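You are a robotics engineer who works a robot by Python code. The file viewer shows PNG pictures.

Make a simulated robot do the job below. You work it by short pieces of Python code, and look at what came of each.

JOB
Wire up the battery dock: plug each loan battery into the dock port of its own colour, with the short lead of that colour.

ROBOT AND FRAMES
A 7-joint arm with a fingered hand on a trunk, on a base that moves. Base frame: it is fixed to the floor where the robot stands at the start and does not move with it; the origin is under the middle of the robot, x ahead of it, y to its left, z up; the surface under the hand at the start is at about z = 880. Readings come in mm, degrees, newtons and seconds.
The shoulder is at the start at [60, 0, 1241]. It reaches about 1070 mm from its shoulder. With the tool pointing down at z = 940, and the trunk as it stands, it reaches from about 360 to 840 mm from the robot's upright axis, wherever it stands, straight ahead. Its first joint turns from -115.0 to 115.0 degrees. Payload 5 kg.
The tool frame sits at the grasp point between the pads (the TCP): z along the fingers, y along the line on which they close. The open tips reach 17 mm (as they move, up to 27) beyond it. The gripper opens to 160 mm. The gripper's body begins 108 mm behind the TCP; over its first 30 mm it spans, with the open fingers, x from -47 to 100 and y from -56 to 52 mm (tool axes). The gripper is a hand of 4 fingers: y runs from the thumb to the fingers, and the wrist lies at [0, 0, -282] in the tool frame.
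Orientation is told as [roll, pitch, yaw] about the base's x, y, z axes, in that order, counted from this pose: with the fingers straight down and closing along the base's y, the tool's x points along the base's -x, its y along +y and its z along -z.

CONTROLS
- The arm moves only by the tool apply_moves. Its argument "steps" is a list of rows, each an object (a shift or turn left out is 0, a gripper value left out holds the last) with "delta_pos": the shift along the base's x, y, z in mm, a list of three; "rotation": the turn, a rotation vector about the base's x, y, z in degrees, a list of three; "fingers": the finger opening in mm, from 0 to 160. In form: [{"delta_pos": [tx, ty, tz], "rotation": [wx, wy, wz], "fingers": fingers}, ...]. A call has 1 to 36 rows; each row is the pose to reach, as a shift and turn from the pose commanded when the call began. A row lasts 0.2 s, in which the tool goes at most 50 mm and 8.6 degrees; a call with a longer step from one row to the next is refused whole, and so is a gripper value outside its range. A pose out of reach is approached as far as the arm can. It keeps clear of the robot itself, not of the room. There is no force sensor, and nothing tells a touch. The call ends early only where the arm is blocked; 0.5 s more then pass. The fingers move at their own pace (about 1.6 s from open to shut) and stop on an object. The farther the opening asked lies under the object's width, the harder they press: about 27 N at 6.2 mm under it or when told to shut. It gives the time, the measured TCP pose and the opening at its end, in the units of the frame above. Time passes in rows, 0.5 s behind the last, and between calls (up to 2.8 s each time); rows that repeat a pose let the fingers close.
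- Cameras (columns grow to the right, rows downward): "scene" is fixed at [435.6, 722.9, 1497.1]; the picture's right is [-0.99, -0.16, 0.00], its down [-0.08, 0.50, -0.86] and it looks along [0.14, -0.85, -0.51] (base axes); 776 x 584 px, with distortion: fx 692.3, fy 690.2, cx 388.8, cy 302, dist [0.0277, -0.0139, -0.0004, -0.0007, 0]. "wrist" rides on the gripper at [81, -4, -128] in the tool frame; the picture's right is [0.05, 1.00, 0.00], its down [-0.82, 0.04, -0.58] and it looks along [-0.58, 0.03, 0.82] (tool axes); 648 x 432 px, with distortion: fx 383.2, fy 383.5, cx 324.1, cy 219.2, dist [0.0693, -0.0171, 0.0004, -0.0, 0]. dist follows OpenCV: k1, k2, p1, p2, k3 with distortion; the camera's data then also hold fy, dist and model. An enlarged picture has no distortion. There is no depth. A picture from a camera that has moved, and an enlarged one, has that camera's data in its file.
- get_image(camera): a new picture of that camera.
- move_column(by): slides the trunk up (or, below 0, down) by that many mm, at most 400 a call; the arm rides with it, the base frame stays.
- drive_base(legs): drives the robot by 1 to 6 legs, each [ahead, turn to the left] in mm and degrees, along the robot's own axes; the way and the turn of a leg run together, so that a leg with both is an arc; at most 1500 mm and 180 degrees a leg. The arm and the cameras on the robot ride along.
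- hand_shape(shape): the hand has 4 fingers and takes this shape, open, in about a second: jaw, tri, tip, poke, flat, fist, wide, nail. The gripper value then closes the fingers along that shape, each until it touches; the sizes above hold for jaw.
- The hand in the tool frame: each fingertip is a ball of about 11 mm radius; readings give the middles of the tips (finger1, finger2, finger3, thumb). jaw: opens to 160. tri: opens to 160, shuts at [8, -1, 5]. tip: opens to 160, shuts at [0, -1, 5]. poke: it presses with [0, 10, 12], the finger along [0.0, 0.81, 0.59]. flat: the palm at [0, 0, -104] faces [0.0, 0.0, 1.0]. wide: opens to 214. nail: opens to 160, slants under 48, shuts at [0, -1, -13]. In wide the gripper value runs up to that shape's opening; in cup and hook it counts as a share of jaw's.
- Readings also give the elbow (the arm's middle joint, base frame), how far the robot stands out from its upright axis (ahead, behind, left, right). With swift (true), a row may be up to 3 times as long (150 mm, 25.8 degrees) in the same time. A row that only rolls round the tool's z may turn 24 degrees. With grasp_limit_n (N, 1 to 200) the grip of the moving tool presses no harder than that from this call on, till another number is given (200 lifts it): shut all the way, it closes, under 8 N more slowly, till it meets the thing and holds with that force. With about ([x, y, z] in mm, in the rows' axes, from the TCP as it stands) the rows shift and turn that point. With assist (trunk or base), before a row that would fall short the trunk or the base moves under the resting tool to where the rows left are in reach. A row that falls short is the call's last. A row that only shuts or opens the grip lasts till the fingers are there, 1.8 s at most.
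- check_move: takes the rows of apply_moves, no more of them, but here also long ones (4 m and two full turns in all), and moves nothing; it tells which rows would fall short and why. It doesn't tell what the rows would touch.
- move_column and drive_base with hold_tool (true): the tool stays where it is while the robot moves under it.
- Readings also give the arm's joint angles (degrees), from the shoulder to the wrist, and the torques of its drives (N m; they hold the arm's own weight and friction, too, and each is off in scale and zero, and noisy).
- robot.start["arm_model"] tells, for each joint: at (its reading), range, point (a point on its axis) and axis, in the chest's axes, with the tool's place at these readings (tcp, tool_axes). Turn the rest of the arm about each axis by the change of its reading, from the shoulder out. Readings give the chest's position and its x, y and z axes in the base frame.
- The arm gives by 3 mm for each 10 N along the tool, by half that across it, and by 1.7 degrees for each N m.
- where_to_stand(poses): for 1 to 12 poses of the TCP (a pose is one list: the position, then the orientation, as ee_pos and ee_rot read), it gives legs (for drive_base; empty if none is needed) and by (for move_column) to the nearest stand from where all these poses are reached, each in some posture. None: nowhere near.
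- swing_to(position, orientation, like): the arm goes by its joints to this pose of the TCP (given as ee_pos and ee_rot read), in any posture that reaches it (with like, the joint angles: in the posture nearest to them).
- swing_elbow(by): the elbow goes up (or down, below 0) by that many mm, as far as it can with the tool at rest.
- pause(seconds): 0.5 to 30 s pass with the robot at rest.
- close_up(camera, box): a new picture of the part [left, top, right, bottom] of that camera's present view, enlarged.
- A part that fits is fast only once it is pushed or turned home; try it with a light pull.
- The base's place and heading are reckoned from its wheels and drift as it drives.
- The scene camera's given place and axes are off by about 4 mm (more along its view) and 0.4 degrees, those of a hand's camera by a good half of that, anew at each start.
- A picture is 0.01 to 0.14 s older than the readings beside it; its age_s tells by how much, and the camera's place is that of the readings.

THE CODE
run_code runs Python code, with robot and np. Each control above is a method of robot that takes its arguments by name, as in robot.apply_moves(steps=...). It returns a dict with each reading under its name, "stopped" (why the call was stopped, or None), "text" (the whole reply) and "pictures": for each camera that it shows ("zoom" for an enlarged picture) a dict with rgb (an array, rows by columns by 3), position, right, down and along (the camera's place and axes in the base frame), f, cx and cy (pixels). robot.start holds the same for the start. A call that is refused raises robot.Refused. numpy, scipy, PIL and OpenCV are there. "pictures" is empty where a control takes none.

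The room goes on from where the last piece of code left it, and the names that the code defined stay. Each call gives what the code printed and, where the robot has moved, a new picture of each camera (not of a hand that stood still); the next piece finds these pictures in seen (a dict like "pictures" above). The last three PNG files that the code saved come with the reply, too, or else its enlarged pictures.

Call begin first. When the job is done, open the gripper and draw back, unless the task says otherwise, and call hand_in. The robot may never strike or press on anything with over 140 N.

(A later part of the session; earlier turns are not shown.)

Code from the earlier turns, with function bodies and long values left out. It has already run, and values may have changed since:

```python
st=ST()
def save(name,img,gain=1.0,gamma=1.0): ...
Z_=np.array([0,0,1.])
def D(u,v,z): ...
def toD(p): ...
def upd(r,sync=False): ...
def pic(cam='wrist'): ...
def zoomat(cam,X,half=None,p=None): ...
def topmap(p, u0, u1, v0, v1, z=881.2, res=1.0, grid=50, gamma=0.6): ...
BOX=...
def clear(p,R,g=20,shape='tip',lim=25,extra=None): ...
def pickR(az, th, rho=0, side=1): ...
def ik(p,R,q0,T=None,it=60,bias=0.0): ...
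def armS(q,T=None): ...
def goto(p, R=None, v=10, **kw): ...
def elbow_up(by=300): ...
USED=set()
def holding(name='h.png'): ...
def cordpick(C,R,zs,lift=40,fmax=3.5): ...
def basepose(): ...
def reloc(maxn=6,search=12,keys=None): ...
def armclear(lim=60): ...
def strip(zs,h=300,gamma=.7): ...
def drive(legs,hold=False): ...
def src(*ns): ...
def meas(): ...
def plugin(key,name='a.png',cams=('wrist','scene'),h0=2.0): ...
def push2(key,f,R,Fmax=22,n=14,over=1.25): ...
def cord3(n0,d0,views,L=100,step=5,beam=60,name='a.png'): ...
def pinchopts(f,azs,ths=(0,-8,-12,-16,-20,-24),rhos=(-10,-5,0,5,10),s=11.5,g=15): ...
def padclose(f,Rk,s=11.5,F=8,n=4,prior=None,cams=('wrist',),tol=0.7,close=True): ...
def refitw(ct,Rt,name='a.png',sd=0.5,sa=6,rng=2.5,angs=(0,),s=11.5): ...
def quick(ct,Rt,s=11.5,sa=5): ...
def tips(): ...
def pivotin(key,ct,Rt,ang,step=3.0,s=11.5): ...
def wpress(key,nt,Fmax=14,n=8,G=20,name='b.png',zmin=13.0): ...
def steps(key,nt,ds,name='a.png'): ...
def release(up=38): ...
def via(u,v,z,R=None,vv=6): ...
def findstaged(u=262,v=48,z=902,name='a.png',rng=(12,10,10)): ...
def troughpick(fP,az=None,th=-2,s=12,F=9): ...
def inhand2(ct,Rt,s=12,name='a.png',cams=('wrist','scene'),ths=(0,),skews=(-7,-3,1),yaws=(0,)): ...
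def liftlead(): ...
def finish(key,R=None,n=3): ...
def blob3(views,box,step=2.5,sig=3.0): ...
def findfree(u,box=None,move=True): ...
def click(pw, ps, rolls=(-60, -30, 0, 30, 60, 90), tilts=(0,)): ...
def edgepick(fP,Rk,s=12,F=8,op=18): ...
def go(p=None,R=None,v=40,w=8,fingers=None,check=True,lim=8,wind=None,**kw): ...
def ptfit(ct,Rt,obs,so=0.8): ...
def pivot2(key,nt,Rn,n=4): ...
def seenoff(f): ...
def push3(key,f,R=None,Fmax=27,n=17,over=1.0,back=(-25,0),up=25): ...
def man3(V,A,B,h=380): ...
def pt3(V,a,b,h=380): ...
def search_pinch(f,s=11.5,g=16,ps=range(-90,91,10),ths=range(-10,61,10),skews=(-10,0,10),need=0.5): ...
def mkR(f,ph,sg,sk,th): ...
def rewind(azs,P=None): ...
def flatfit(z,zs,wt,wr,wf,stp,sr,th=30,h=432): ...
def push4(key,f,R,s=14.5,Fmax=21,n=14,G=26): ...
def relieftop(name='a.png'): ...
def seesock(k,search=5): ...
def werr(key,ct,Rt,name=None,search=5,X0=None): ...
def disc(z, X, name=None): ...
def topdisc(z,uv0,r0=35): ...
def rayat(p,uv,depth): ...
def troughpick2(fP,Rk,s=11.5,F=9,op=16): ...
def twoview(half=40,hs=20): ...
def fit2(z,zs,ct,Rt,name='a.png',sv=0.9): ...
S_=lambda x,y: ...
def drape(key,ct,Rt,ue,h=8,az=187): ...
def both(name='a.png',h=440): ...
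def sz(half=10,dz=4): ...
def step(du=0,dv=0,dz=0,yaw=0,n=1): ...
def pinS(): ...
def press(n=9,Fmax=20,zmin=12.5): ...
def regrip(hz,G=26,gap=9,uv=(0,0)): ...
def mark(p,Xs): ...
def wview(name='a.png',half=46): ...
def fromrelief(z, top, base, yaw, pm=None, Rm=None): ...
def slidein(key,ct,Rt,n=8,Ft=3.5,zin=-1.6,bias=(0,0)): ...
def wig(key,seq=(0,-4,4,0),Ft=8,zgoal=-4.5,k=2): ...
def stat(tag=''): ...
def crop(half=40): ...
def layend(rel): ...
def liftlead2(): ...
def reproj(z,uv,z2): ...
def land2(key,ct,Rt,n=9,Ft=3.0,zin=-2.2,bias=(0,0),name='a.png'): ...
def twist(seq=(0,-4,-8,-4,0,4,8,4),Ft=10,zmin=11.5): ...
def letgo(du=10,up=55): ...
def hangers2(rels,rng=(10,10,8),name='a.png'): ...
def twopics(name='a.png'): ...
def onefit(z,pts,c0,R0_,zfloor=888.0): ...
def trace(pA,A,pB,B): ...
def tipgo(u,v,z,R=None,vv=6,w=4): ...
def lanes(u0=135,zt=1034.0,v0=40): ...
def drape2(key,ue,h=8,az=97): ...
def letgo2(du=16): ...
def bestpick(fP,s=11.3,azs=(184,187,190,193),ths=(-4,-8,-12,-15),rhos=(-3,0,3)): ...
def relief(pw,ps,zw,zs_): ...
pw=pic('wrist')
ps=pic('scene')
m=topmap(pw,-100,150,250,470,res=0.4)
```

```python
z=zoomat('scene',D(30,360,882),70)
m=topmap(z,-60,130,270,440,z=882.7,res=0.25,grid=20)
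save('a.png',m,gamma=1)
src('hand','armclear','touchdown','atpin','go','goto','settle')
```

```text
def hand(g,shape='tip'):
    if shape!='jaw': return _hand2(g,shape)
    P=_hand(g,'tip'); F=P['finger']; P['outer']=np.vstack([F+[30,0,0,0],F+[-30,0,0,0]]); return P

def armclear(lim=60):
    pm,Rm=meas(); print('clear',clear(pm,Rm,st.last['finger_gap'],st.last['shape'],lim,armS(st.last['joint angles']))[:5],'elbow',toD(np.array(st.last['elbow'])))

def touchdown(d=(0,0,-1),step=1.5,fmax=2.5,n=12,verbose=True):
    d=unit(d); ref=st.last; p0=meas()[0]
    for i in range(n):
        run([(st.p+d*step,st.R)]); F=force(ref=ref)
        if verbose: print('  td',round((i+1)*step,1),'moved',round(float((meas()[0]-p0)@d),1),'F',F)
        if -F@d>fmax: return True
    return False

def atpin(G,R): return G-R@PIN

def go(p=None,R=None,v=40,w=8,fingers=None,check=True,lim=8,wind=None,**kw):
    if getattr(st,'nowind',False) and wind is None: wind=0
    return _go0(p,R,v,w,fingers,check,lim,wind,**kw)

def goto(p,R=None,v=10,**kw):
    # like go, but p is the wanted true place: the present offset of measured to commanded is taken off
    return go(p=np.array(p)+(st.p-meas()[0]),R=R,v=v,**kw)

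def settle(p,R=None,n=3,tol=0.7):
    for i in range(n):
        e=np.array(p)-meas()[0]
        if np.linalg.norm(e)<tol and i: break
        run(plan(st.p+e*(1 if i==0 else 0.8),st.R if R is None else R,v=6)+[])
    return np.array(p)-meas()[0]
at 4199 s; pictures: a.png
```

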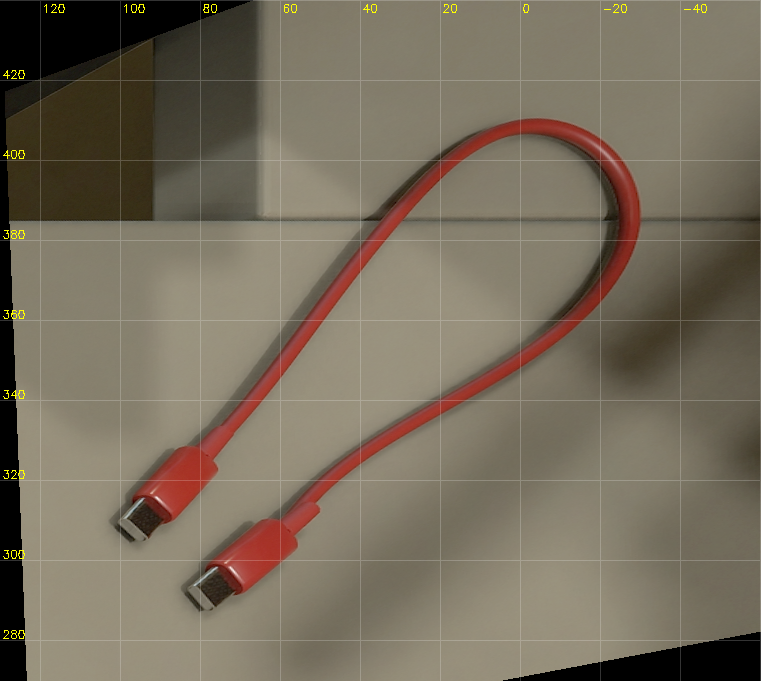

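```python
pts=np.array([(52,313),(45,322),(35,329.5),(20,338),(5,347),(-8,356),(-18,366),(-25,378),(-27,388),(-25,397),(-19,404),(-10,408)],float)
for i in range(1,len(pts)-1):
    d=pts[i+1]-pts[i-1]; a0=(7+np.degrees(np.arctan2(d[0],d[1])))%360
    res=[]
    for base in (a0,(a0+180)%360):
        for da in (-20,-10,0,10,20):
            for th in (-8,-4,0,4,8):
                for rho in (-6,-3,0,3,6,9):
                    R=pickR(base+da,th,rho); p=D(pts[i][0],pts[i][1],881.2)-R@[0,-1.3,-1.5]
                    c=clear(p,R,14,'nail',40)
                    cp=[x for x in c if x[2]=='panel']; ctb=[x for x in c if x[2] in('table','table2') and x[1] not in('finger','thumb')]
                    res.append((cp[0][0] if cp else 40, ctb[0][0] if ctb else 40, round(base+da)%360,da,th,rho,cp[0][1] if cp else ''))
    res=[r for r in res if r[1]>=2]
    res.sort(key=lambda r:-(min(r[0],25)-0.15*abs(r[3])-0.4*abs(r[4])))
    print(pts[i],round(a0),res[:3])
```

```text
[ 45. 322.] 321 [(25.0, 6.8, 341, 20, 4, 3, 'body'), (28.8, 4.7, 331, 10, 8, 3, 'body'), (24.8, 11.2, 331, 10, 8, 6, 'body')]
[ 35.  329.5] 310 [(20.9, 4.7, 330, 20, 8, 3, 'body'), (15.7, 2.1, 330, 20, 0, 0, 'body'), (16.6, 11.2, 330, 20, 8, 6, 'body')]
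[ 20. 338.] 307 [(16.3, 2.1, 287, -20, 0, 0, 'body'), (19.0, 4.4, 287, -20, -8, 3, 'body'), (13.9, 4.4, 297, -10, -8, 3, 'thumb')]
[  5. 347.] 310 [(25.9, 4.4, 290, -20, -8, 3, 'body'), (19.5, 2.1, 300, -10, 0, 0, 'body'), (22.2, 4.4, 300, -10, -8, 3, 'body')]
[ -8. 356.] 317 [(24.0, 2.1, 307, -10, 0, 0, 'body'), (25.0, 6.6, 297, -20, -4, 3, 'body'), (23.4, 2.1, 297, -20, 0, 0, 'body')]
[-18. 366.] 329 [(24.8, 2.1, 319, -10, 0, 0, 'thumb'), (27.9, 2.1, 309, -20, 0, 0, 'body'), (25.8, 6.6, 319, -10, -4, 3, 'thumb')]
[-25. 378.] 345 [(27.5, 2.1, 325, -20, 0, 0, 'thumb'), (24.4, 8.7, 325, -20, 0, 3, 'body'), (28.0, 6.6, 325, -20, -4, 3, 'thumb')]
[-27. 388.] 7 [(31.6, 2.1, 27, 20, 0, 0, 'body'), (24.5, 8.7, 27, 20, 0, 3, 'body'), (22.1, 2.1, 17, 10, 0, 0, 'thumb')]
[-25. 397.] 34 [(28.7, 2.1, 34, 0, 0, 0, 'body'), (27.1, 6.8, 34, 0, 4, 3, 'body'), (32.1, 4.7, 34, 0, 8, 3, 'cam')]
[-19. 404.] 61 [(25.2, 2.1, 251, 10, 0, 0, 'body'), (27.6, 8.7, 251, 10, 0, 3, 'body'), (28.8, 15.2, 251, 10, 0, 6, 'outer')]
at 4199 s; pictures: none, as the robot has not moved
```

```python
for az in (241,246,251):
    R=pickR(az,0,6); q=st.last['joint angles']
    for z_ in (1050,960,881.2):
        p=D(-19,404,z_)-R@[0,-1.3,-1.5]; q,e=ik(p,R,q); print(az,z_,np.round(q),round(e,4),clear(p,R,14,'nail',50,armS(q))[:6])
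```

```text
241 1050 [  18.   58.   30.   64.  -47.   81. -162.] 0.0 [(21.2, 'outer', 'panel'), (30.7, 'body', 'panel'), (47.5, 'fore', 'panel')]
241 960 [  17.   66.   29.   64.  -47.   73. -159.] 0.0004 [(21.2, 'outer', 'panel'), (30.7, 'body', 'panel'), (47.4, 'fore', 'panel')]
241 881.2 [  16.   74.   28.   60.  -47.   67. -157.] 0.0003 [(-1.5, 'thumb', 'table2'), (2.4, 'finger', 'table2'), (3.0, 'finger', 'table'), (15.2, 'outer', 'table'), (21.2, 'outer', 'panel'), (23.3, 'thumb', 'table')]
246 1050 [  18.   59.   30.   64.  -48.   82. -167.] 0.0 [(25.4, 'outer', 'panel'), (30.6, 'body', 'panel'), (45.4, 'fore', 'panel')]
246 960 [  18.   66.   29.   64.  -48.   74. -163.] 0.0004 [(25.4, 'outer', 'panel'), (30.6, 'body', 'panel'), (45.4, 'fore', 'panel')]
246 881.2 [  16.   74.   28.   60.  -49.   68. -161.] 0.0003 [(-1.5, 'thumb', 'table2'), (2.4, 'finger', 'table2'), (2.8, 'finger', 'table'), (15.2, 'outer', 'table'), (24.2, 'thumb', 'table'), (25.4, 'outer', 'panel')]
251 1050 [  18.   59.   31.   64.  -49.   83. -172.] 0.0 [(29.0, 'outer', 'panel'), (30.6, 'body', 'panel'), (43.3, 'fore', 'panel')]
251 960 [  18.   66.   30.   63.  -50.   74. -168.] 0.0004 [(29.0, 'outer', 'panel'), (30.6, 'body', 'panel'), (43.2, 'fore', 'panel')]
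251 881.2 [  16.   74.   29.   60.  -50.   69. -166.] 0.0003 [(-1.5, 'thumb', 'table2'), (2.4, 'finger', 'table2'), (2.6, 'finger', 'table'), (15.2, 'outer', 'table'), (25.0, 'thumb', 'table'), (29.0, 'outer', 'panel')]
at 4199 s; pictures: none, as the robot has not moved
```

```python
R=pickR(246,0,6)
go(D(-42,300,1050),pickR(240,0,6),v=20); armclear()
p=D(-19,404,881.2)-R@[0,-1.3,-1.5]
goto(D(-30,385,960),R,v=14); goto(p+Z_*35,R,v=10); armclear()
z=zoomat('wrist',D(-19,404,882),90)
m=topmap(z,-50,20,370,430,z=882.9,res=0.15,grid=10)
z2=zoomat('scene',D(0,400,930),150)
save('a.png',m,gamma=1); save('b.png',z2['rgb'],gamma=.6); print(st.last['joint angles'])
```

```text
clear [] elbow [ -85.2   -4.  1543.8]
clear [(25.8, 'outer', 'panel'), (30.8, 'body', 'panel'), (35.5, 'thumb', 'table2'), (39.3, 'finger', 'table2'), (39.4, 'finger', 'table')] elbow [ -59.29   90.11 1394.4 ]
[16.2, 69.9, 27.1, 61.9, -46.6, 70.2, -162.9]
at 4204 s; pictures: scene, wrist, a.png, b.png
```

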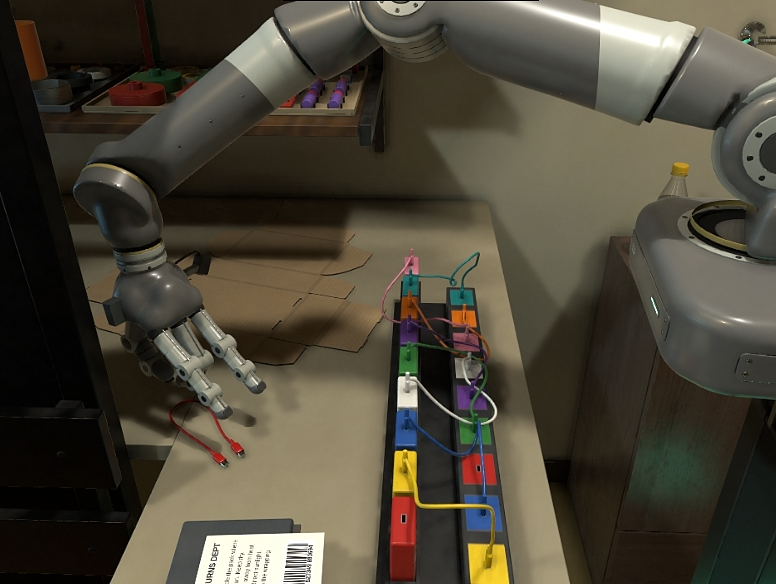

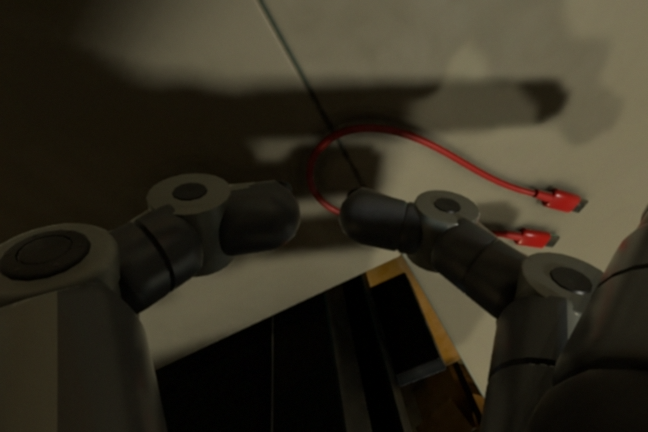

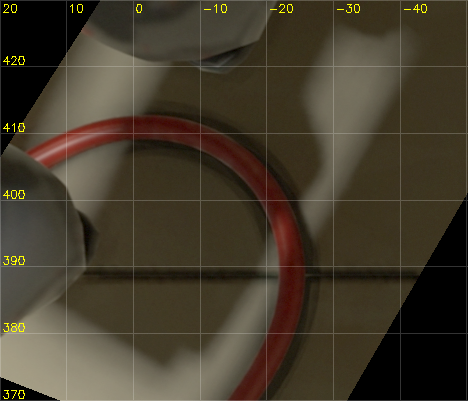

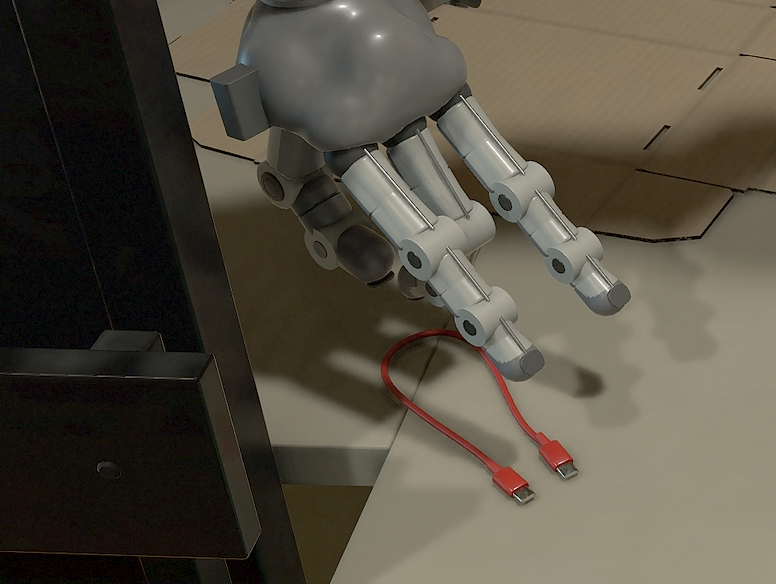

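```python
print(cordpick(D(-14.8,407,881.2),R,881.2,lift=25,fmax=5)); armclear()
z2=zoomat('scene',D(10,380,900),90); save('b.png',z2['rgb'],gamma=.6)
```

```text
touch True [-0.59  0.19 -0.15]
0.0 [[29.9, 121.4, -11.2], [0.5, 6.5, -10.5], [-29.4, 121.2, -11.0], [0.2, -10.7, -13.8]]
cord above tips 0.84
0.8355263157894738
clear [(13.7, 'outer', 'table'), (18.6, 'thumb', 'table2'), (21.0, 'finger', 'table2'), (21.8, 'outer', 'panel'), (22.8, 'finger', 'table')] elbow [ -51.53   93.39 1384.4 ]
at 4211 s; pictures: scene, wrist, h.png, b.png
```

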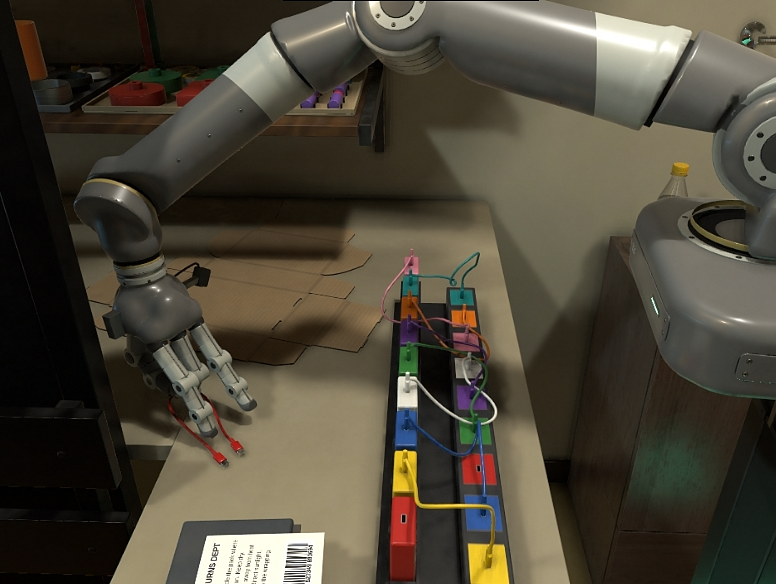

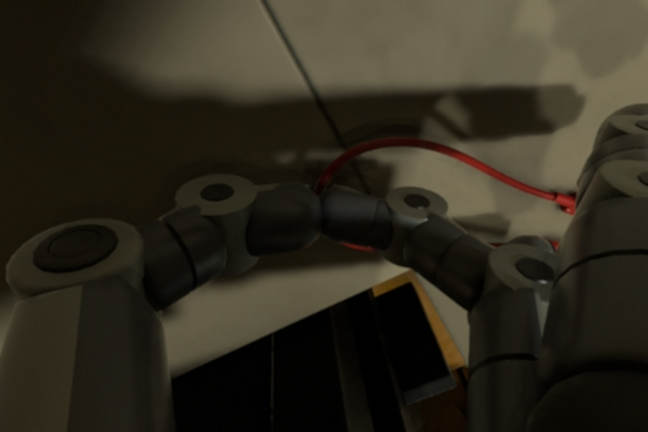

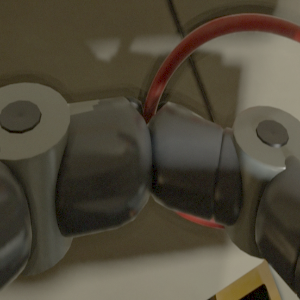

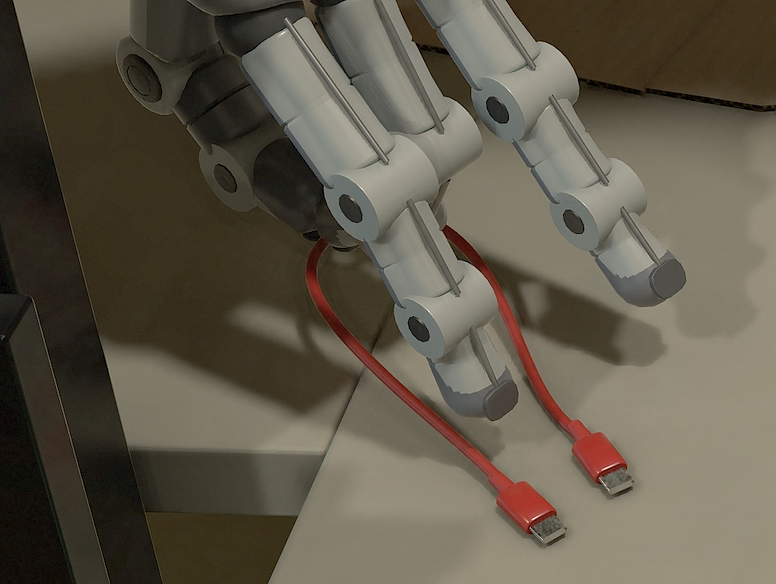

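```python
go(D(-20,385,950),v=8,check=False); go(D(-15,330,1010),pickR(240,0,6),v=10); go(D(-15,290,1100),pickR(232,0,4),v=12); print(holding(None)); armclear()
upd(robot.pause(seconds=1))
z2=zoomat('scene',D(-15,290,1020),110); save('b.png',z2['rgb'],gamma=.6); print(st.last['joint angles'])
```

```text
cord above tips 1.0
1.0
clear [] elbow [ -58.2   -30.78 1580.4 ]
[26.6, 37.6, 31.3, 94.8, -37.2, 66.4, -147.9]
at 4222 s; pictures: scene, wrist, b.png
```

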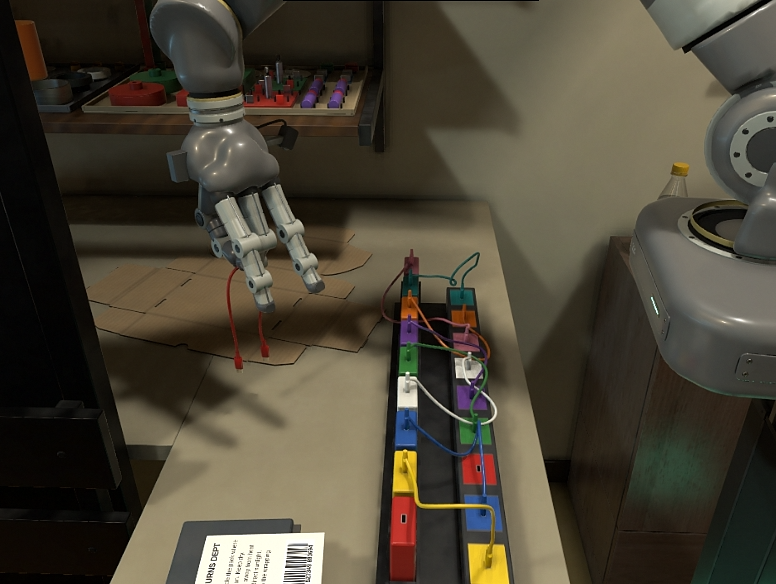

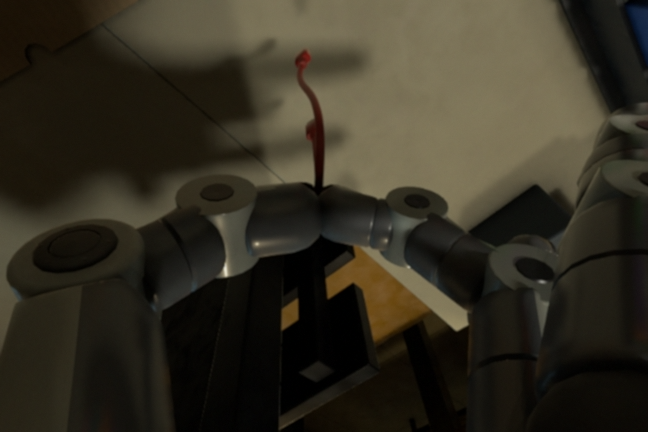

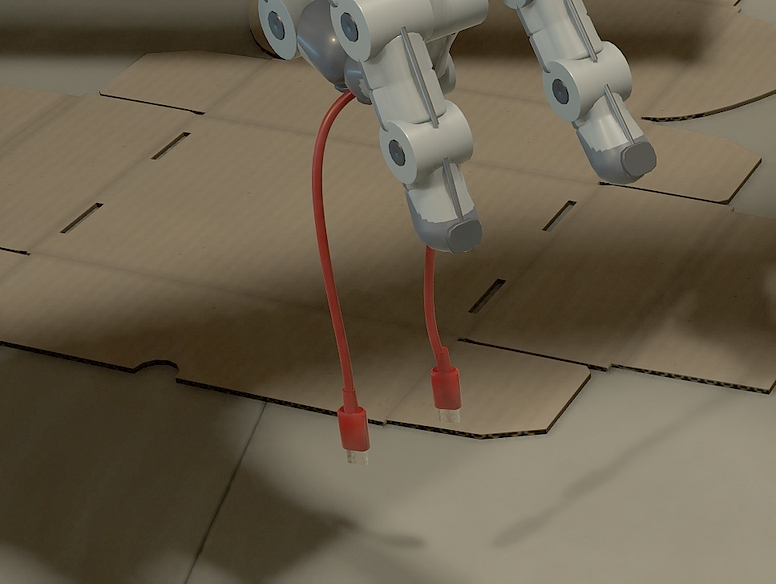

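```python
go(D(-15,270,1240),pickR(232,0,4),v=14); print(st.last['joint angles'],holding(None)); armclear()
r=drive([[-283,0]]); st.p,st.R=meas(); print(basepose(),toD(st.p),holding(None))
print(USED)
```

```text
cord above tips 1.0
[30.0, 25.2, 34.2, 91.4, -36.0, 83.8, -158.5] 1.0
clear [] elbow [ -33.6   -95.14 1629.9 ]
drive None base (u,v),heading (array([  95.03, -613.57]), np.float64(-5.244033831181529)) tool [  13.75  -20.22 1240.26] err [-1.54 -0.25 -0.81]
cord above tips 1.0
(array([  95.03, -613.57]), np.float64(-5.244033831181529)) [  13.75  -20.22 1240.26] 1.0
{'Pgreen', 'Ppurple', 'Bpurple', 'Bgreen', 'Borange', 'Bpink', 'Pyellow', 'Porange', 'Byellow', 'Pblue', 'Pteal', 'Pwhite', 'Bteal', 'Bblue', 'Bwhite', 'Ppink'}
at 4228 s; pictures: scene, wrist, 9353_zoom.png, 9356_zoom.png
```

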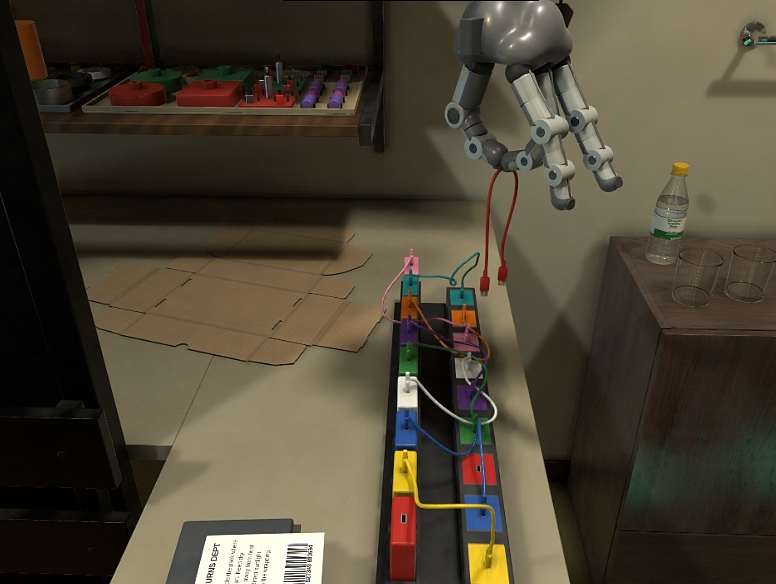

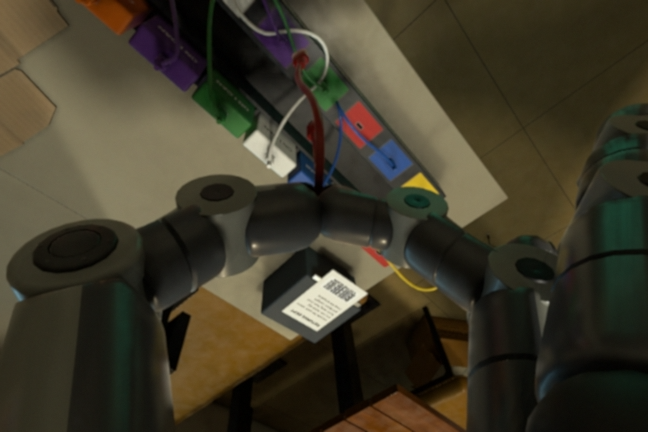

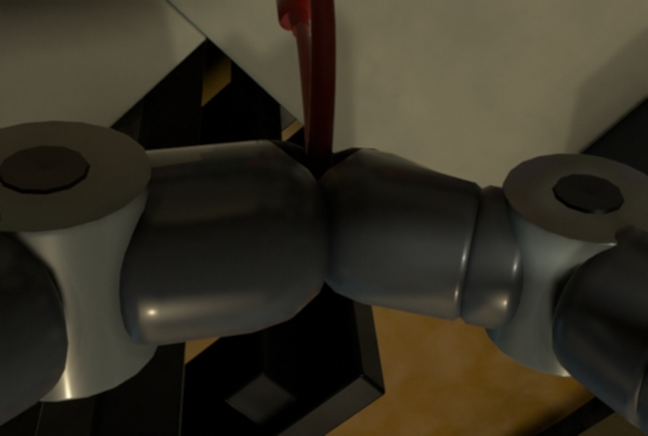

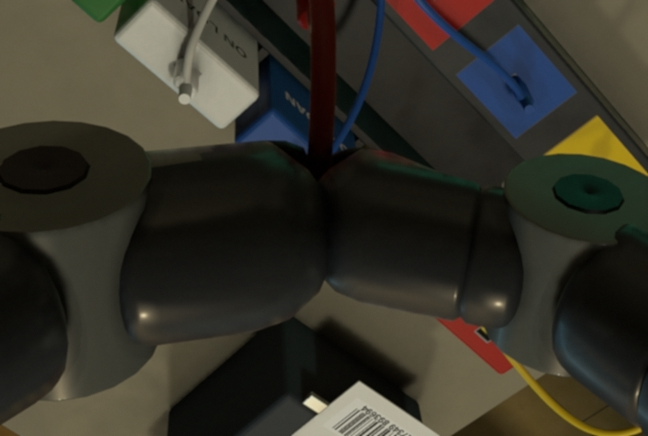

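```python
go(D(170,110,1240),pickR(187,0,0),v=16); upd(robot.pause(seconds=1))
print(reloc(search=18)); print(basepose(),holding(None))
```

```text
reloc: too few []
False
cord above tips 1.0
(array([  95.01, -613.37]), np.float64(-5.244033831181529)) 1.0
at 4234 s; pictures: scene, wrist, 9363_zoom.png
```

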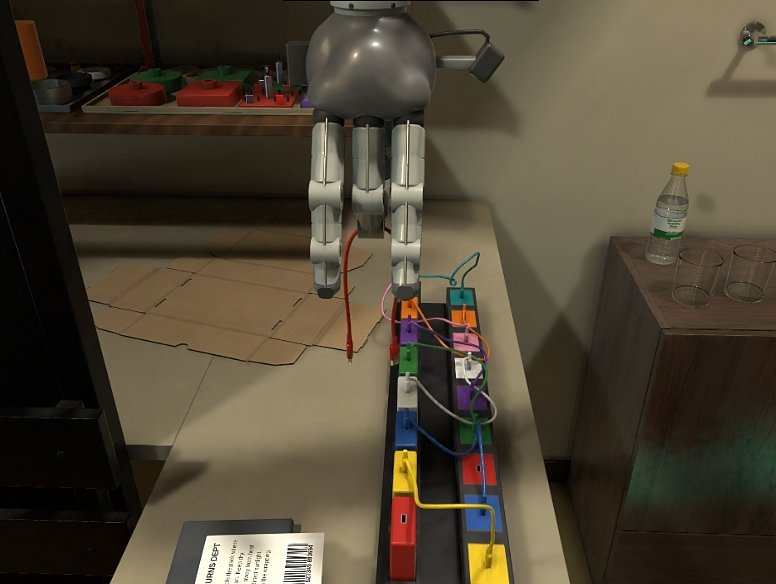

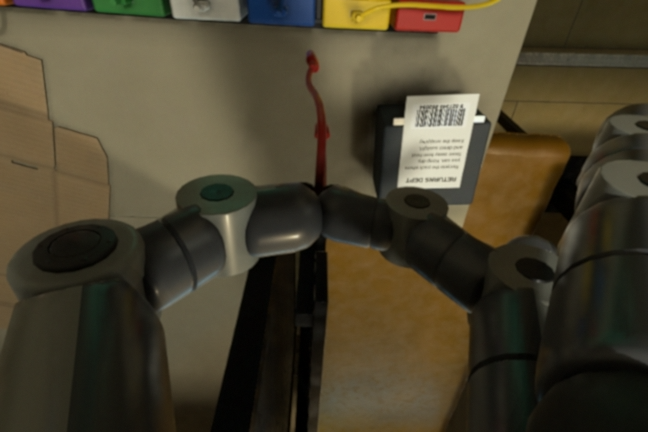

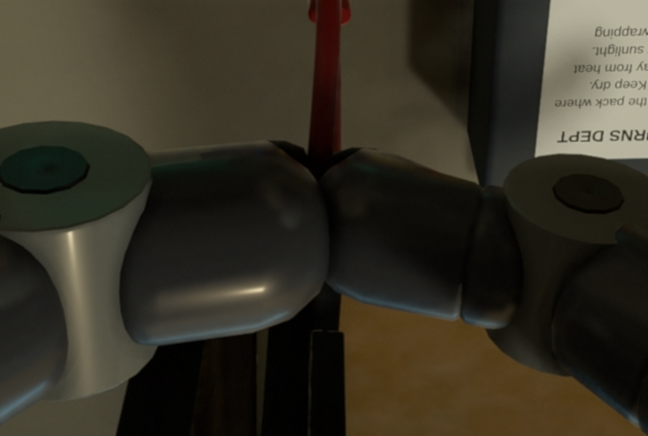

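```python
go(D(190,-5,1240),v=14); upd(robot.pause(seconds=1))
print(reloc(search=18)); print(basepose(),holding(None))
```

```text
reloc: too few ['Pred', 'Bred']
False
cord above tips 1.0
(array([  95.01, -613.37]), np.float64(-5.244033831181529)) 1.0
at 4239 s; pictures: scene, wrist, 9370_zoom.png, 9371_zoom.png, 9372_zoom.png
```

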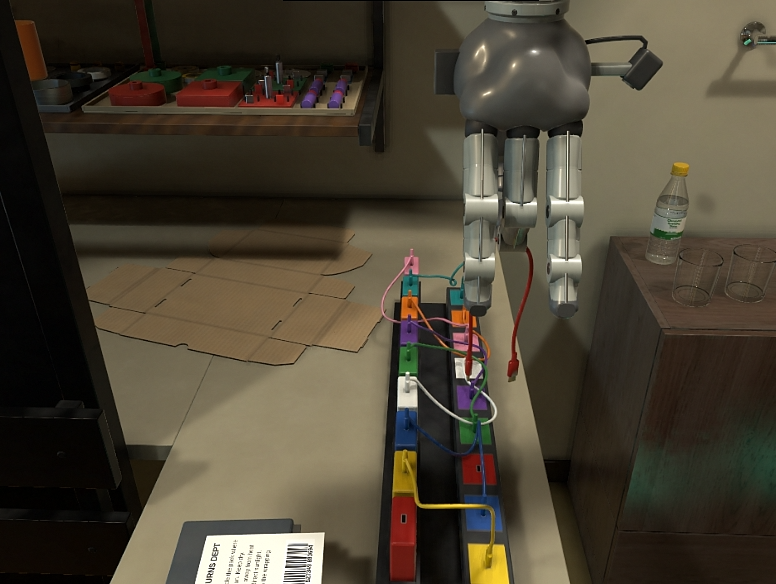

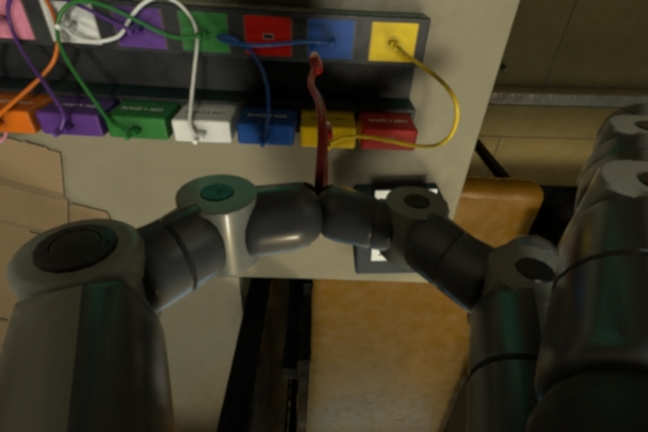

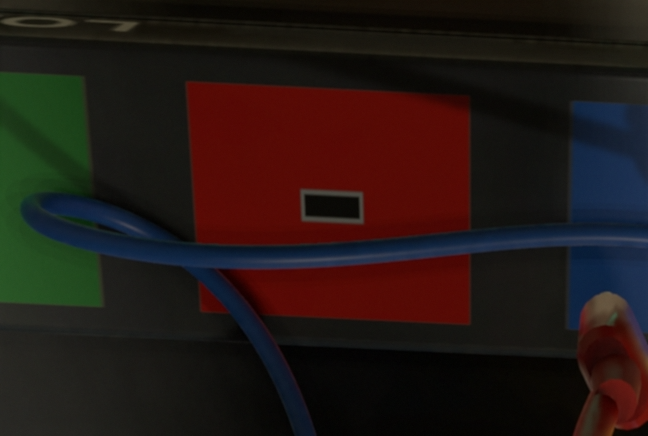

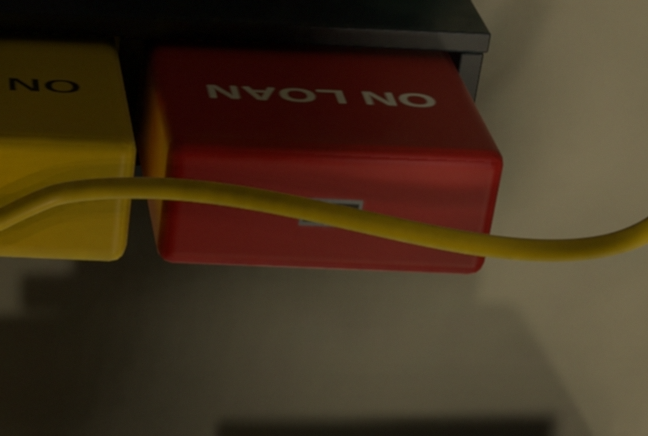

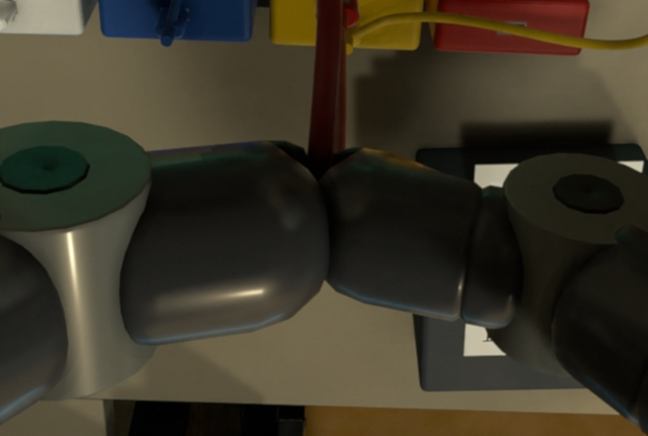

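```python
go(D(190,40,1240),pickR(187,-6,0),v=12); upd(robot.pause(seconds=1))
print(reloc(search=18)); print(basepose(),holding(None))
```

```text
reloc: too few ['Bred']
False
cord above tips 1.0
(array([  95.01, -613.37]), np.float64(-5.244033831181529)) 1.0
at 4242 s; pictures: scene, wrist, 9379_zoom.png, 9380_zoom.png
```

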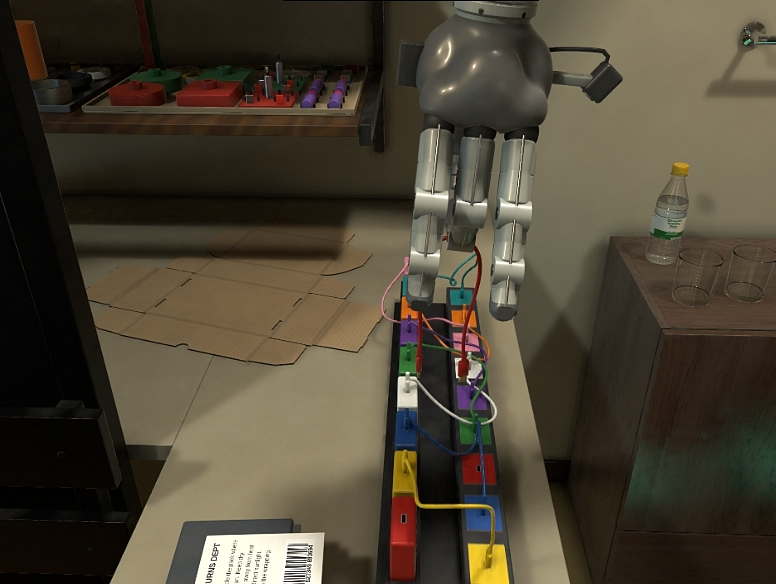

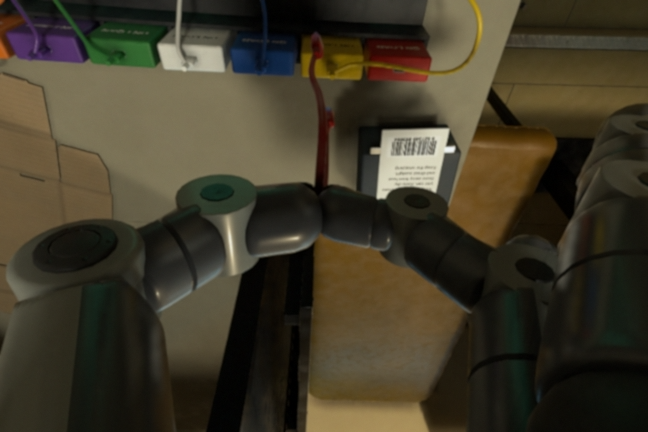

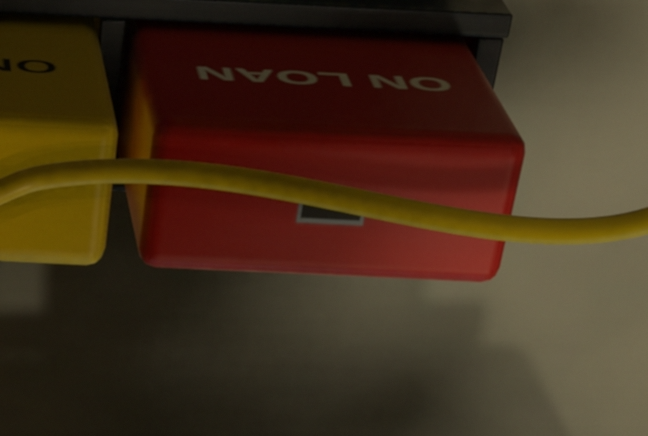

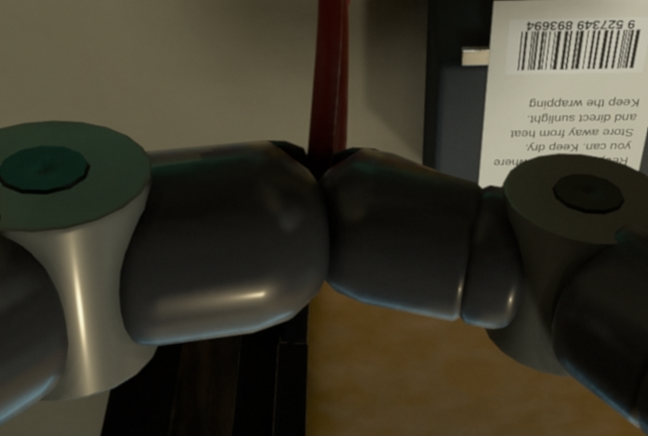

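```python
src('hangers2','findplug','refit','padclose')
go(D(-100,-20,1240),pickR(140,0,0),v=18,w=6); go(D(-400,-30,1240),pickR(60,0,0),v=18,w=6); go(D(-430,-30,1120),pickR(7,0,6),v=14,w=6); upd(robot.pause(seconds=2))
print(st.last['joint angles'],holding(None)); armclear()
z2=zoomat('scene',D(-430,-30,1030),65); z1=zoomat('wrist',D(-430,-30,1000),110); save('b.png',strip([z2,z1],560),gamma=.6)
```

```text
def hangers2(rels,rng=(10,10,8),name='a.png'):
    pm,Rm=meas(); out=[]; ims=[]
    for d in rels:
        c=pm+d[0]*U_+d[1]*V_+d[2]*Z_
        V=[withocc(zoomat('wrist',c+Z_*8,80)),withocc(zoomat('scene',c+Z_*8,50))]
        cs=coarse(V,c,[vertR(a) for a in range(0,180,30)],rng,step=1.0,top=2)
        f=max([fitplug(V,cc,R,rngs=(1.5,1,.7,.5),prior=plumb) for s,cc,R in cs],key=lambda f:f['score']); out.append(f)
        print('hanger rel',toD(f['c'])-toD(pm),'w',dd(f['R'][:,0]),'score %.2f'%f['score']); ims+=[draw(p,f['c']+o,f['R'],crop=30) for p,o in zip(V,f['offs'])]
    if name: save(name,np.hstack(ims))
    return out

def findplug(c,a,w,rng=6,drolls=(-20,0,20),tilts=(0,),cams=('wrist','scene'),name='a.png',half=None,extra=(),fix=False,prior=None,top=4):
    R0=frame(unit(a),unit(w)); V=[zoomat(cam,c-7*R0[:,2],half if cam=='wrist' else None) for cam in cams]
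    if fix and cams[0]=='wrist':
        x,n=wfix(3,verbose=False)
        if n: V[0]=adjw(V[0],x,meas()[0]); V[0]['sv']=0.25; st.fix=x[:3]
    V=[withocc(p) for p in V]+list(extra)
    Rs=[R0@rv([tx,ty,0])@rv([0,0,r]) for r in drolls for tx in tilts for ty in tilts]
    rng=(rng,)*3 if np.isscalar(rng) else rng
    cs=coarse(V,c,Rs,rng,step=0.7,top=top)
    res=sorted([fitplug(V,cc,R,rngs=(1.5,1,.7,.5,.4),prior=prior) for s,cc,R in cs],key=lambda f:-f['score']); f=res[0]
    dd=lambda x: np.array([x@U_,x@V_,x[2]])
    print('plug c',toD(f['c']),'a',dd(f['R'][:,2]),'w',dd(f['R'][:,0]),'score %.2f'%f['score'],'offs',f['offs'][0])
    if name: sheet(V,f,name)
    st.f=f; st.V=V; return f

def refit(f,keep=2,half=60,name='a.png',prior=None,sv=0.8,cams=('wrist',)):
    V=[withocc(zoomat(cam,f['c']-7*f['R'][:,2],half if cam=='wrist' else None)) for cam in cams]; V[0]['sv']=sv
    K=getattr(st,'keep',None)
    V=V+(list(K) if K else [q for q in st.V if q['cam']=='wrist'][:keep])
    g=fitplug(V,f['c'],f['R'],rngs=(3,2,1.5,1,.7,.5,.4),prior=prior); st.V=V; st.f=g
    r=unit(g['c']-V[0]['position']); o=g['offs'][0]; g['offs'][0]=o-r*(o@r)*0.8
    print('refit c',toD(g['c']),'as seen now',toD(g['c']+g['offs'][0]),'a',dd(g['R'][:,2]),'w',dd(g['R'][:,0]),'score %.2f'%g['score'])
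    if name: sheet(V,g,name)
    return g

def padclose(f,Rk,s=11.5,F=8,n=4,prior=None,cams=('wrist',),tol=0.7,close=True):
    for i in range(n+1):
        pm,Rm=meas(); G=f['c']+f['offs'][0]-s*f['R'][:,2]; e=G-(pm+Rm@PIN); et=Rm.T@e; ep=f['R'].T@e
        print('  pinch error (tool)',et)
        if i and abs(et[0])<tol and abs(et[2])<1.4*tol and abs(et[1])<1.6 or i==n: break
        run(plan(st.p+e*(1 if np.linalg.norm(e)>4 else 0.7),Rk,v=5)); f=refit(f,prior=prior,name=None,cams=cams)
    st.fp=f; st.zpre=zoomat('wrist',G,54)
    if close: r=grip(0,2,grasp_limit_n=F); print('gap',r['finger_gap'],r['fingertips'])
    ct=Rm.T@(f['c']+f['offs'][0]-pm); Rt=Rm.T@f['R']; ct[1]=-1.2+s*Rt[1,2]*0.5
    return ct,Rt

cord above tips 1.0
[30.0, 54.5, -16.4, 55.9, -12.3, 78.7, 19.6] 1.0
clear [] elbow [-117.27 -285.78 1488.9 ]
at 4258 s; pictures: scene, wrist, b.png
```

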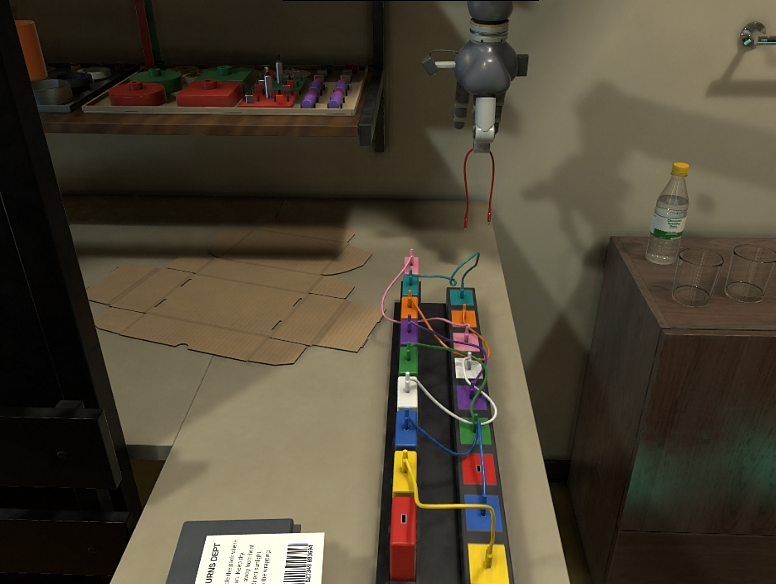

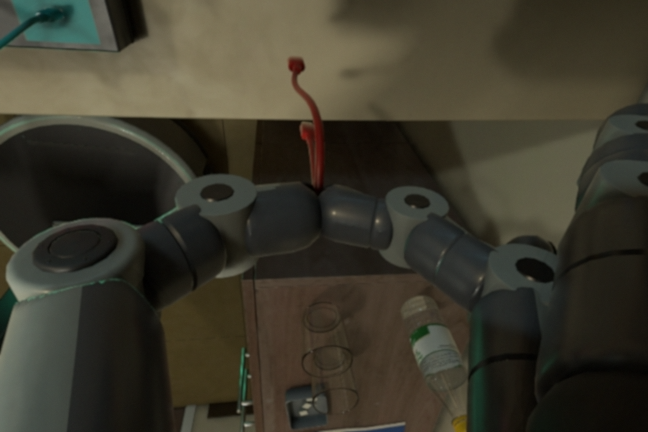

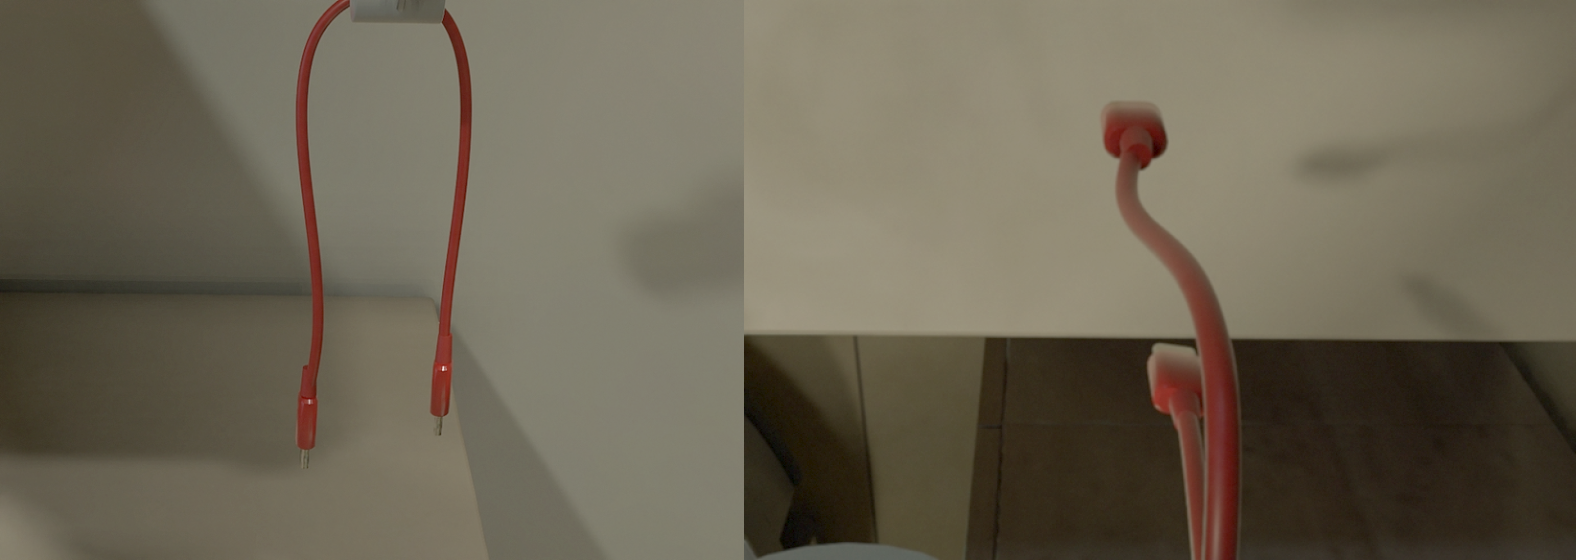

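```python
Rr=pickR(7,0,6)
go(D(-510,-25,1060),Rr,v=12); upd(robot.pause(seconds=1.5)); goto(D(-510,-25,1022),Rr,v=6)
go(D(-480,-25,1005),v=6); go(D(-430,-25,965),v=7); go(D(-395,-25,950),v=7)
z1=zoomat('scene',D(-460,-25,900),65); print(holding(None)); armclear()
save('b.png',z1['rgb'],gamma=.6)
```

```text
cord above tips 1.0
1.0
clear [(57.6, 'thumb', 'dock'), (59.4, 'cam', 'bracket')] elbow [-118.47 -251.77 1431.7 ]
at 4272 s; pictures: scene, wrist, b.png
```

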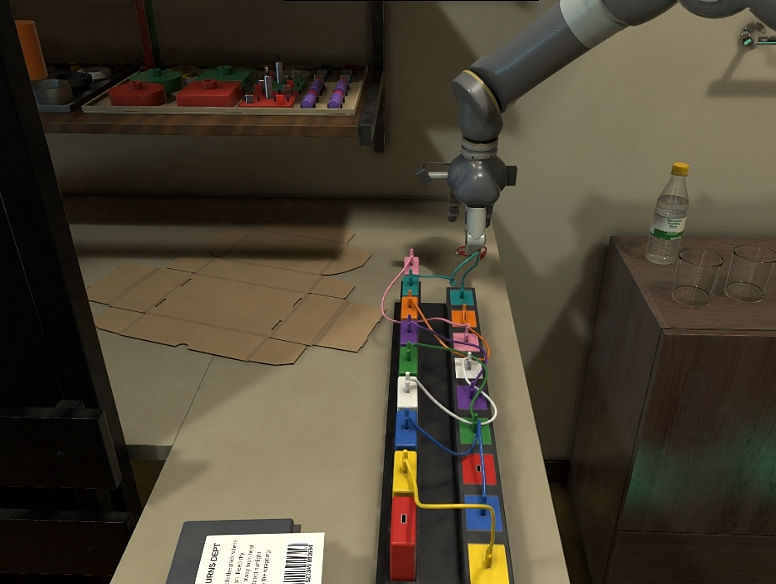

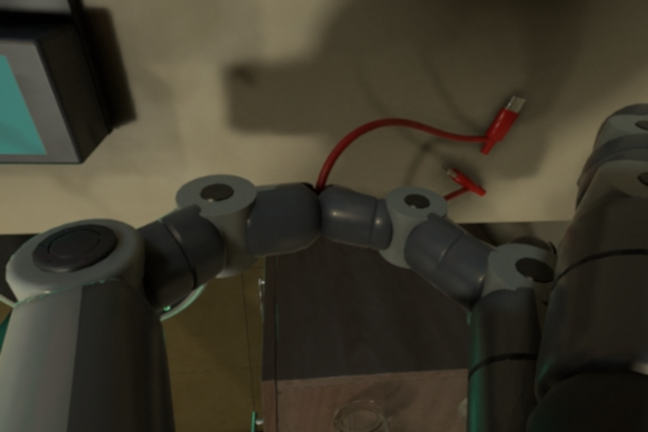

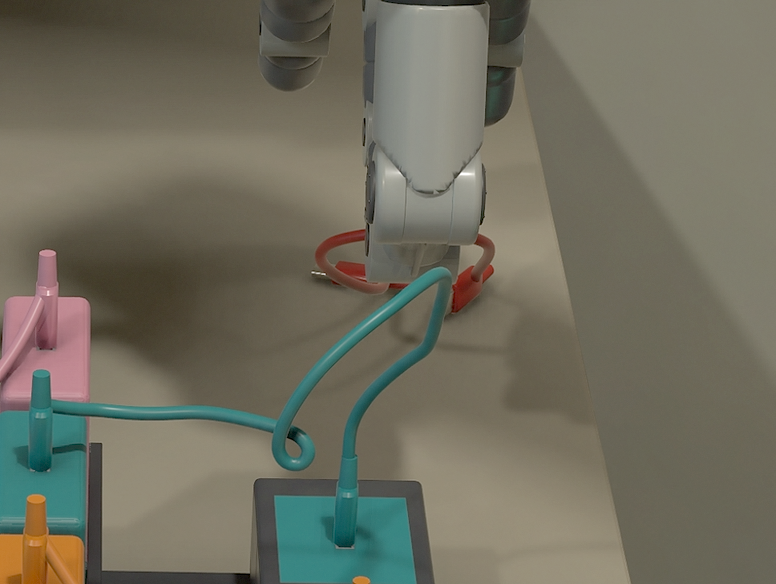

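```python
go(D(-370,-25,965),v=5); z0=zoomat('wrist',D(-470,-25,885),100); go(D(-370,-25,990),v=5)
z1=zoomat('wrist',D(-450,-25,885),100); armclear()
save('b.png',strip([z0,z1],450),gamma=.6)
```

```text
clear [(55.9, 'cam', 'bracket')] elbow [ -97.33 -260.54 1472.8 ]
at 4276 s; pictures: scene, wrist, b.png
```

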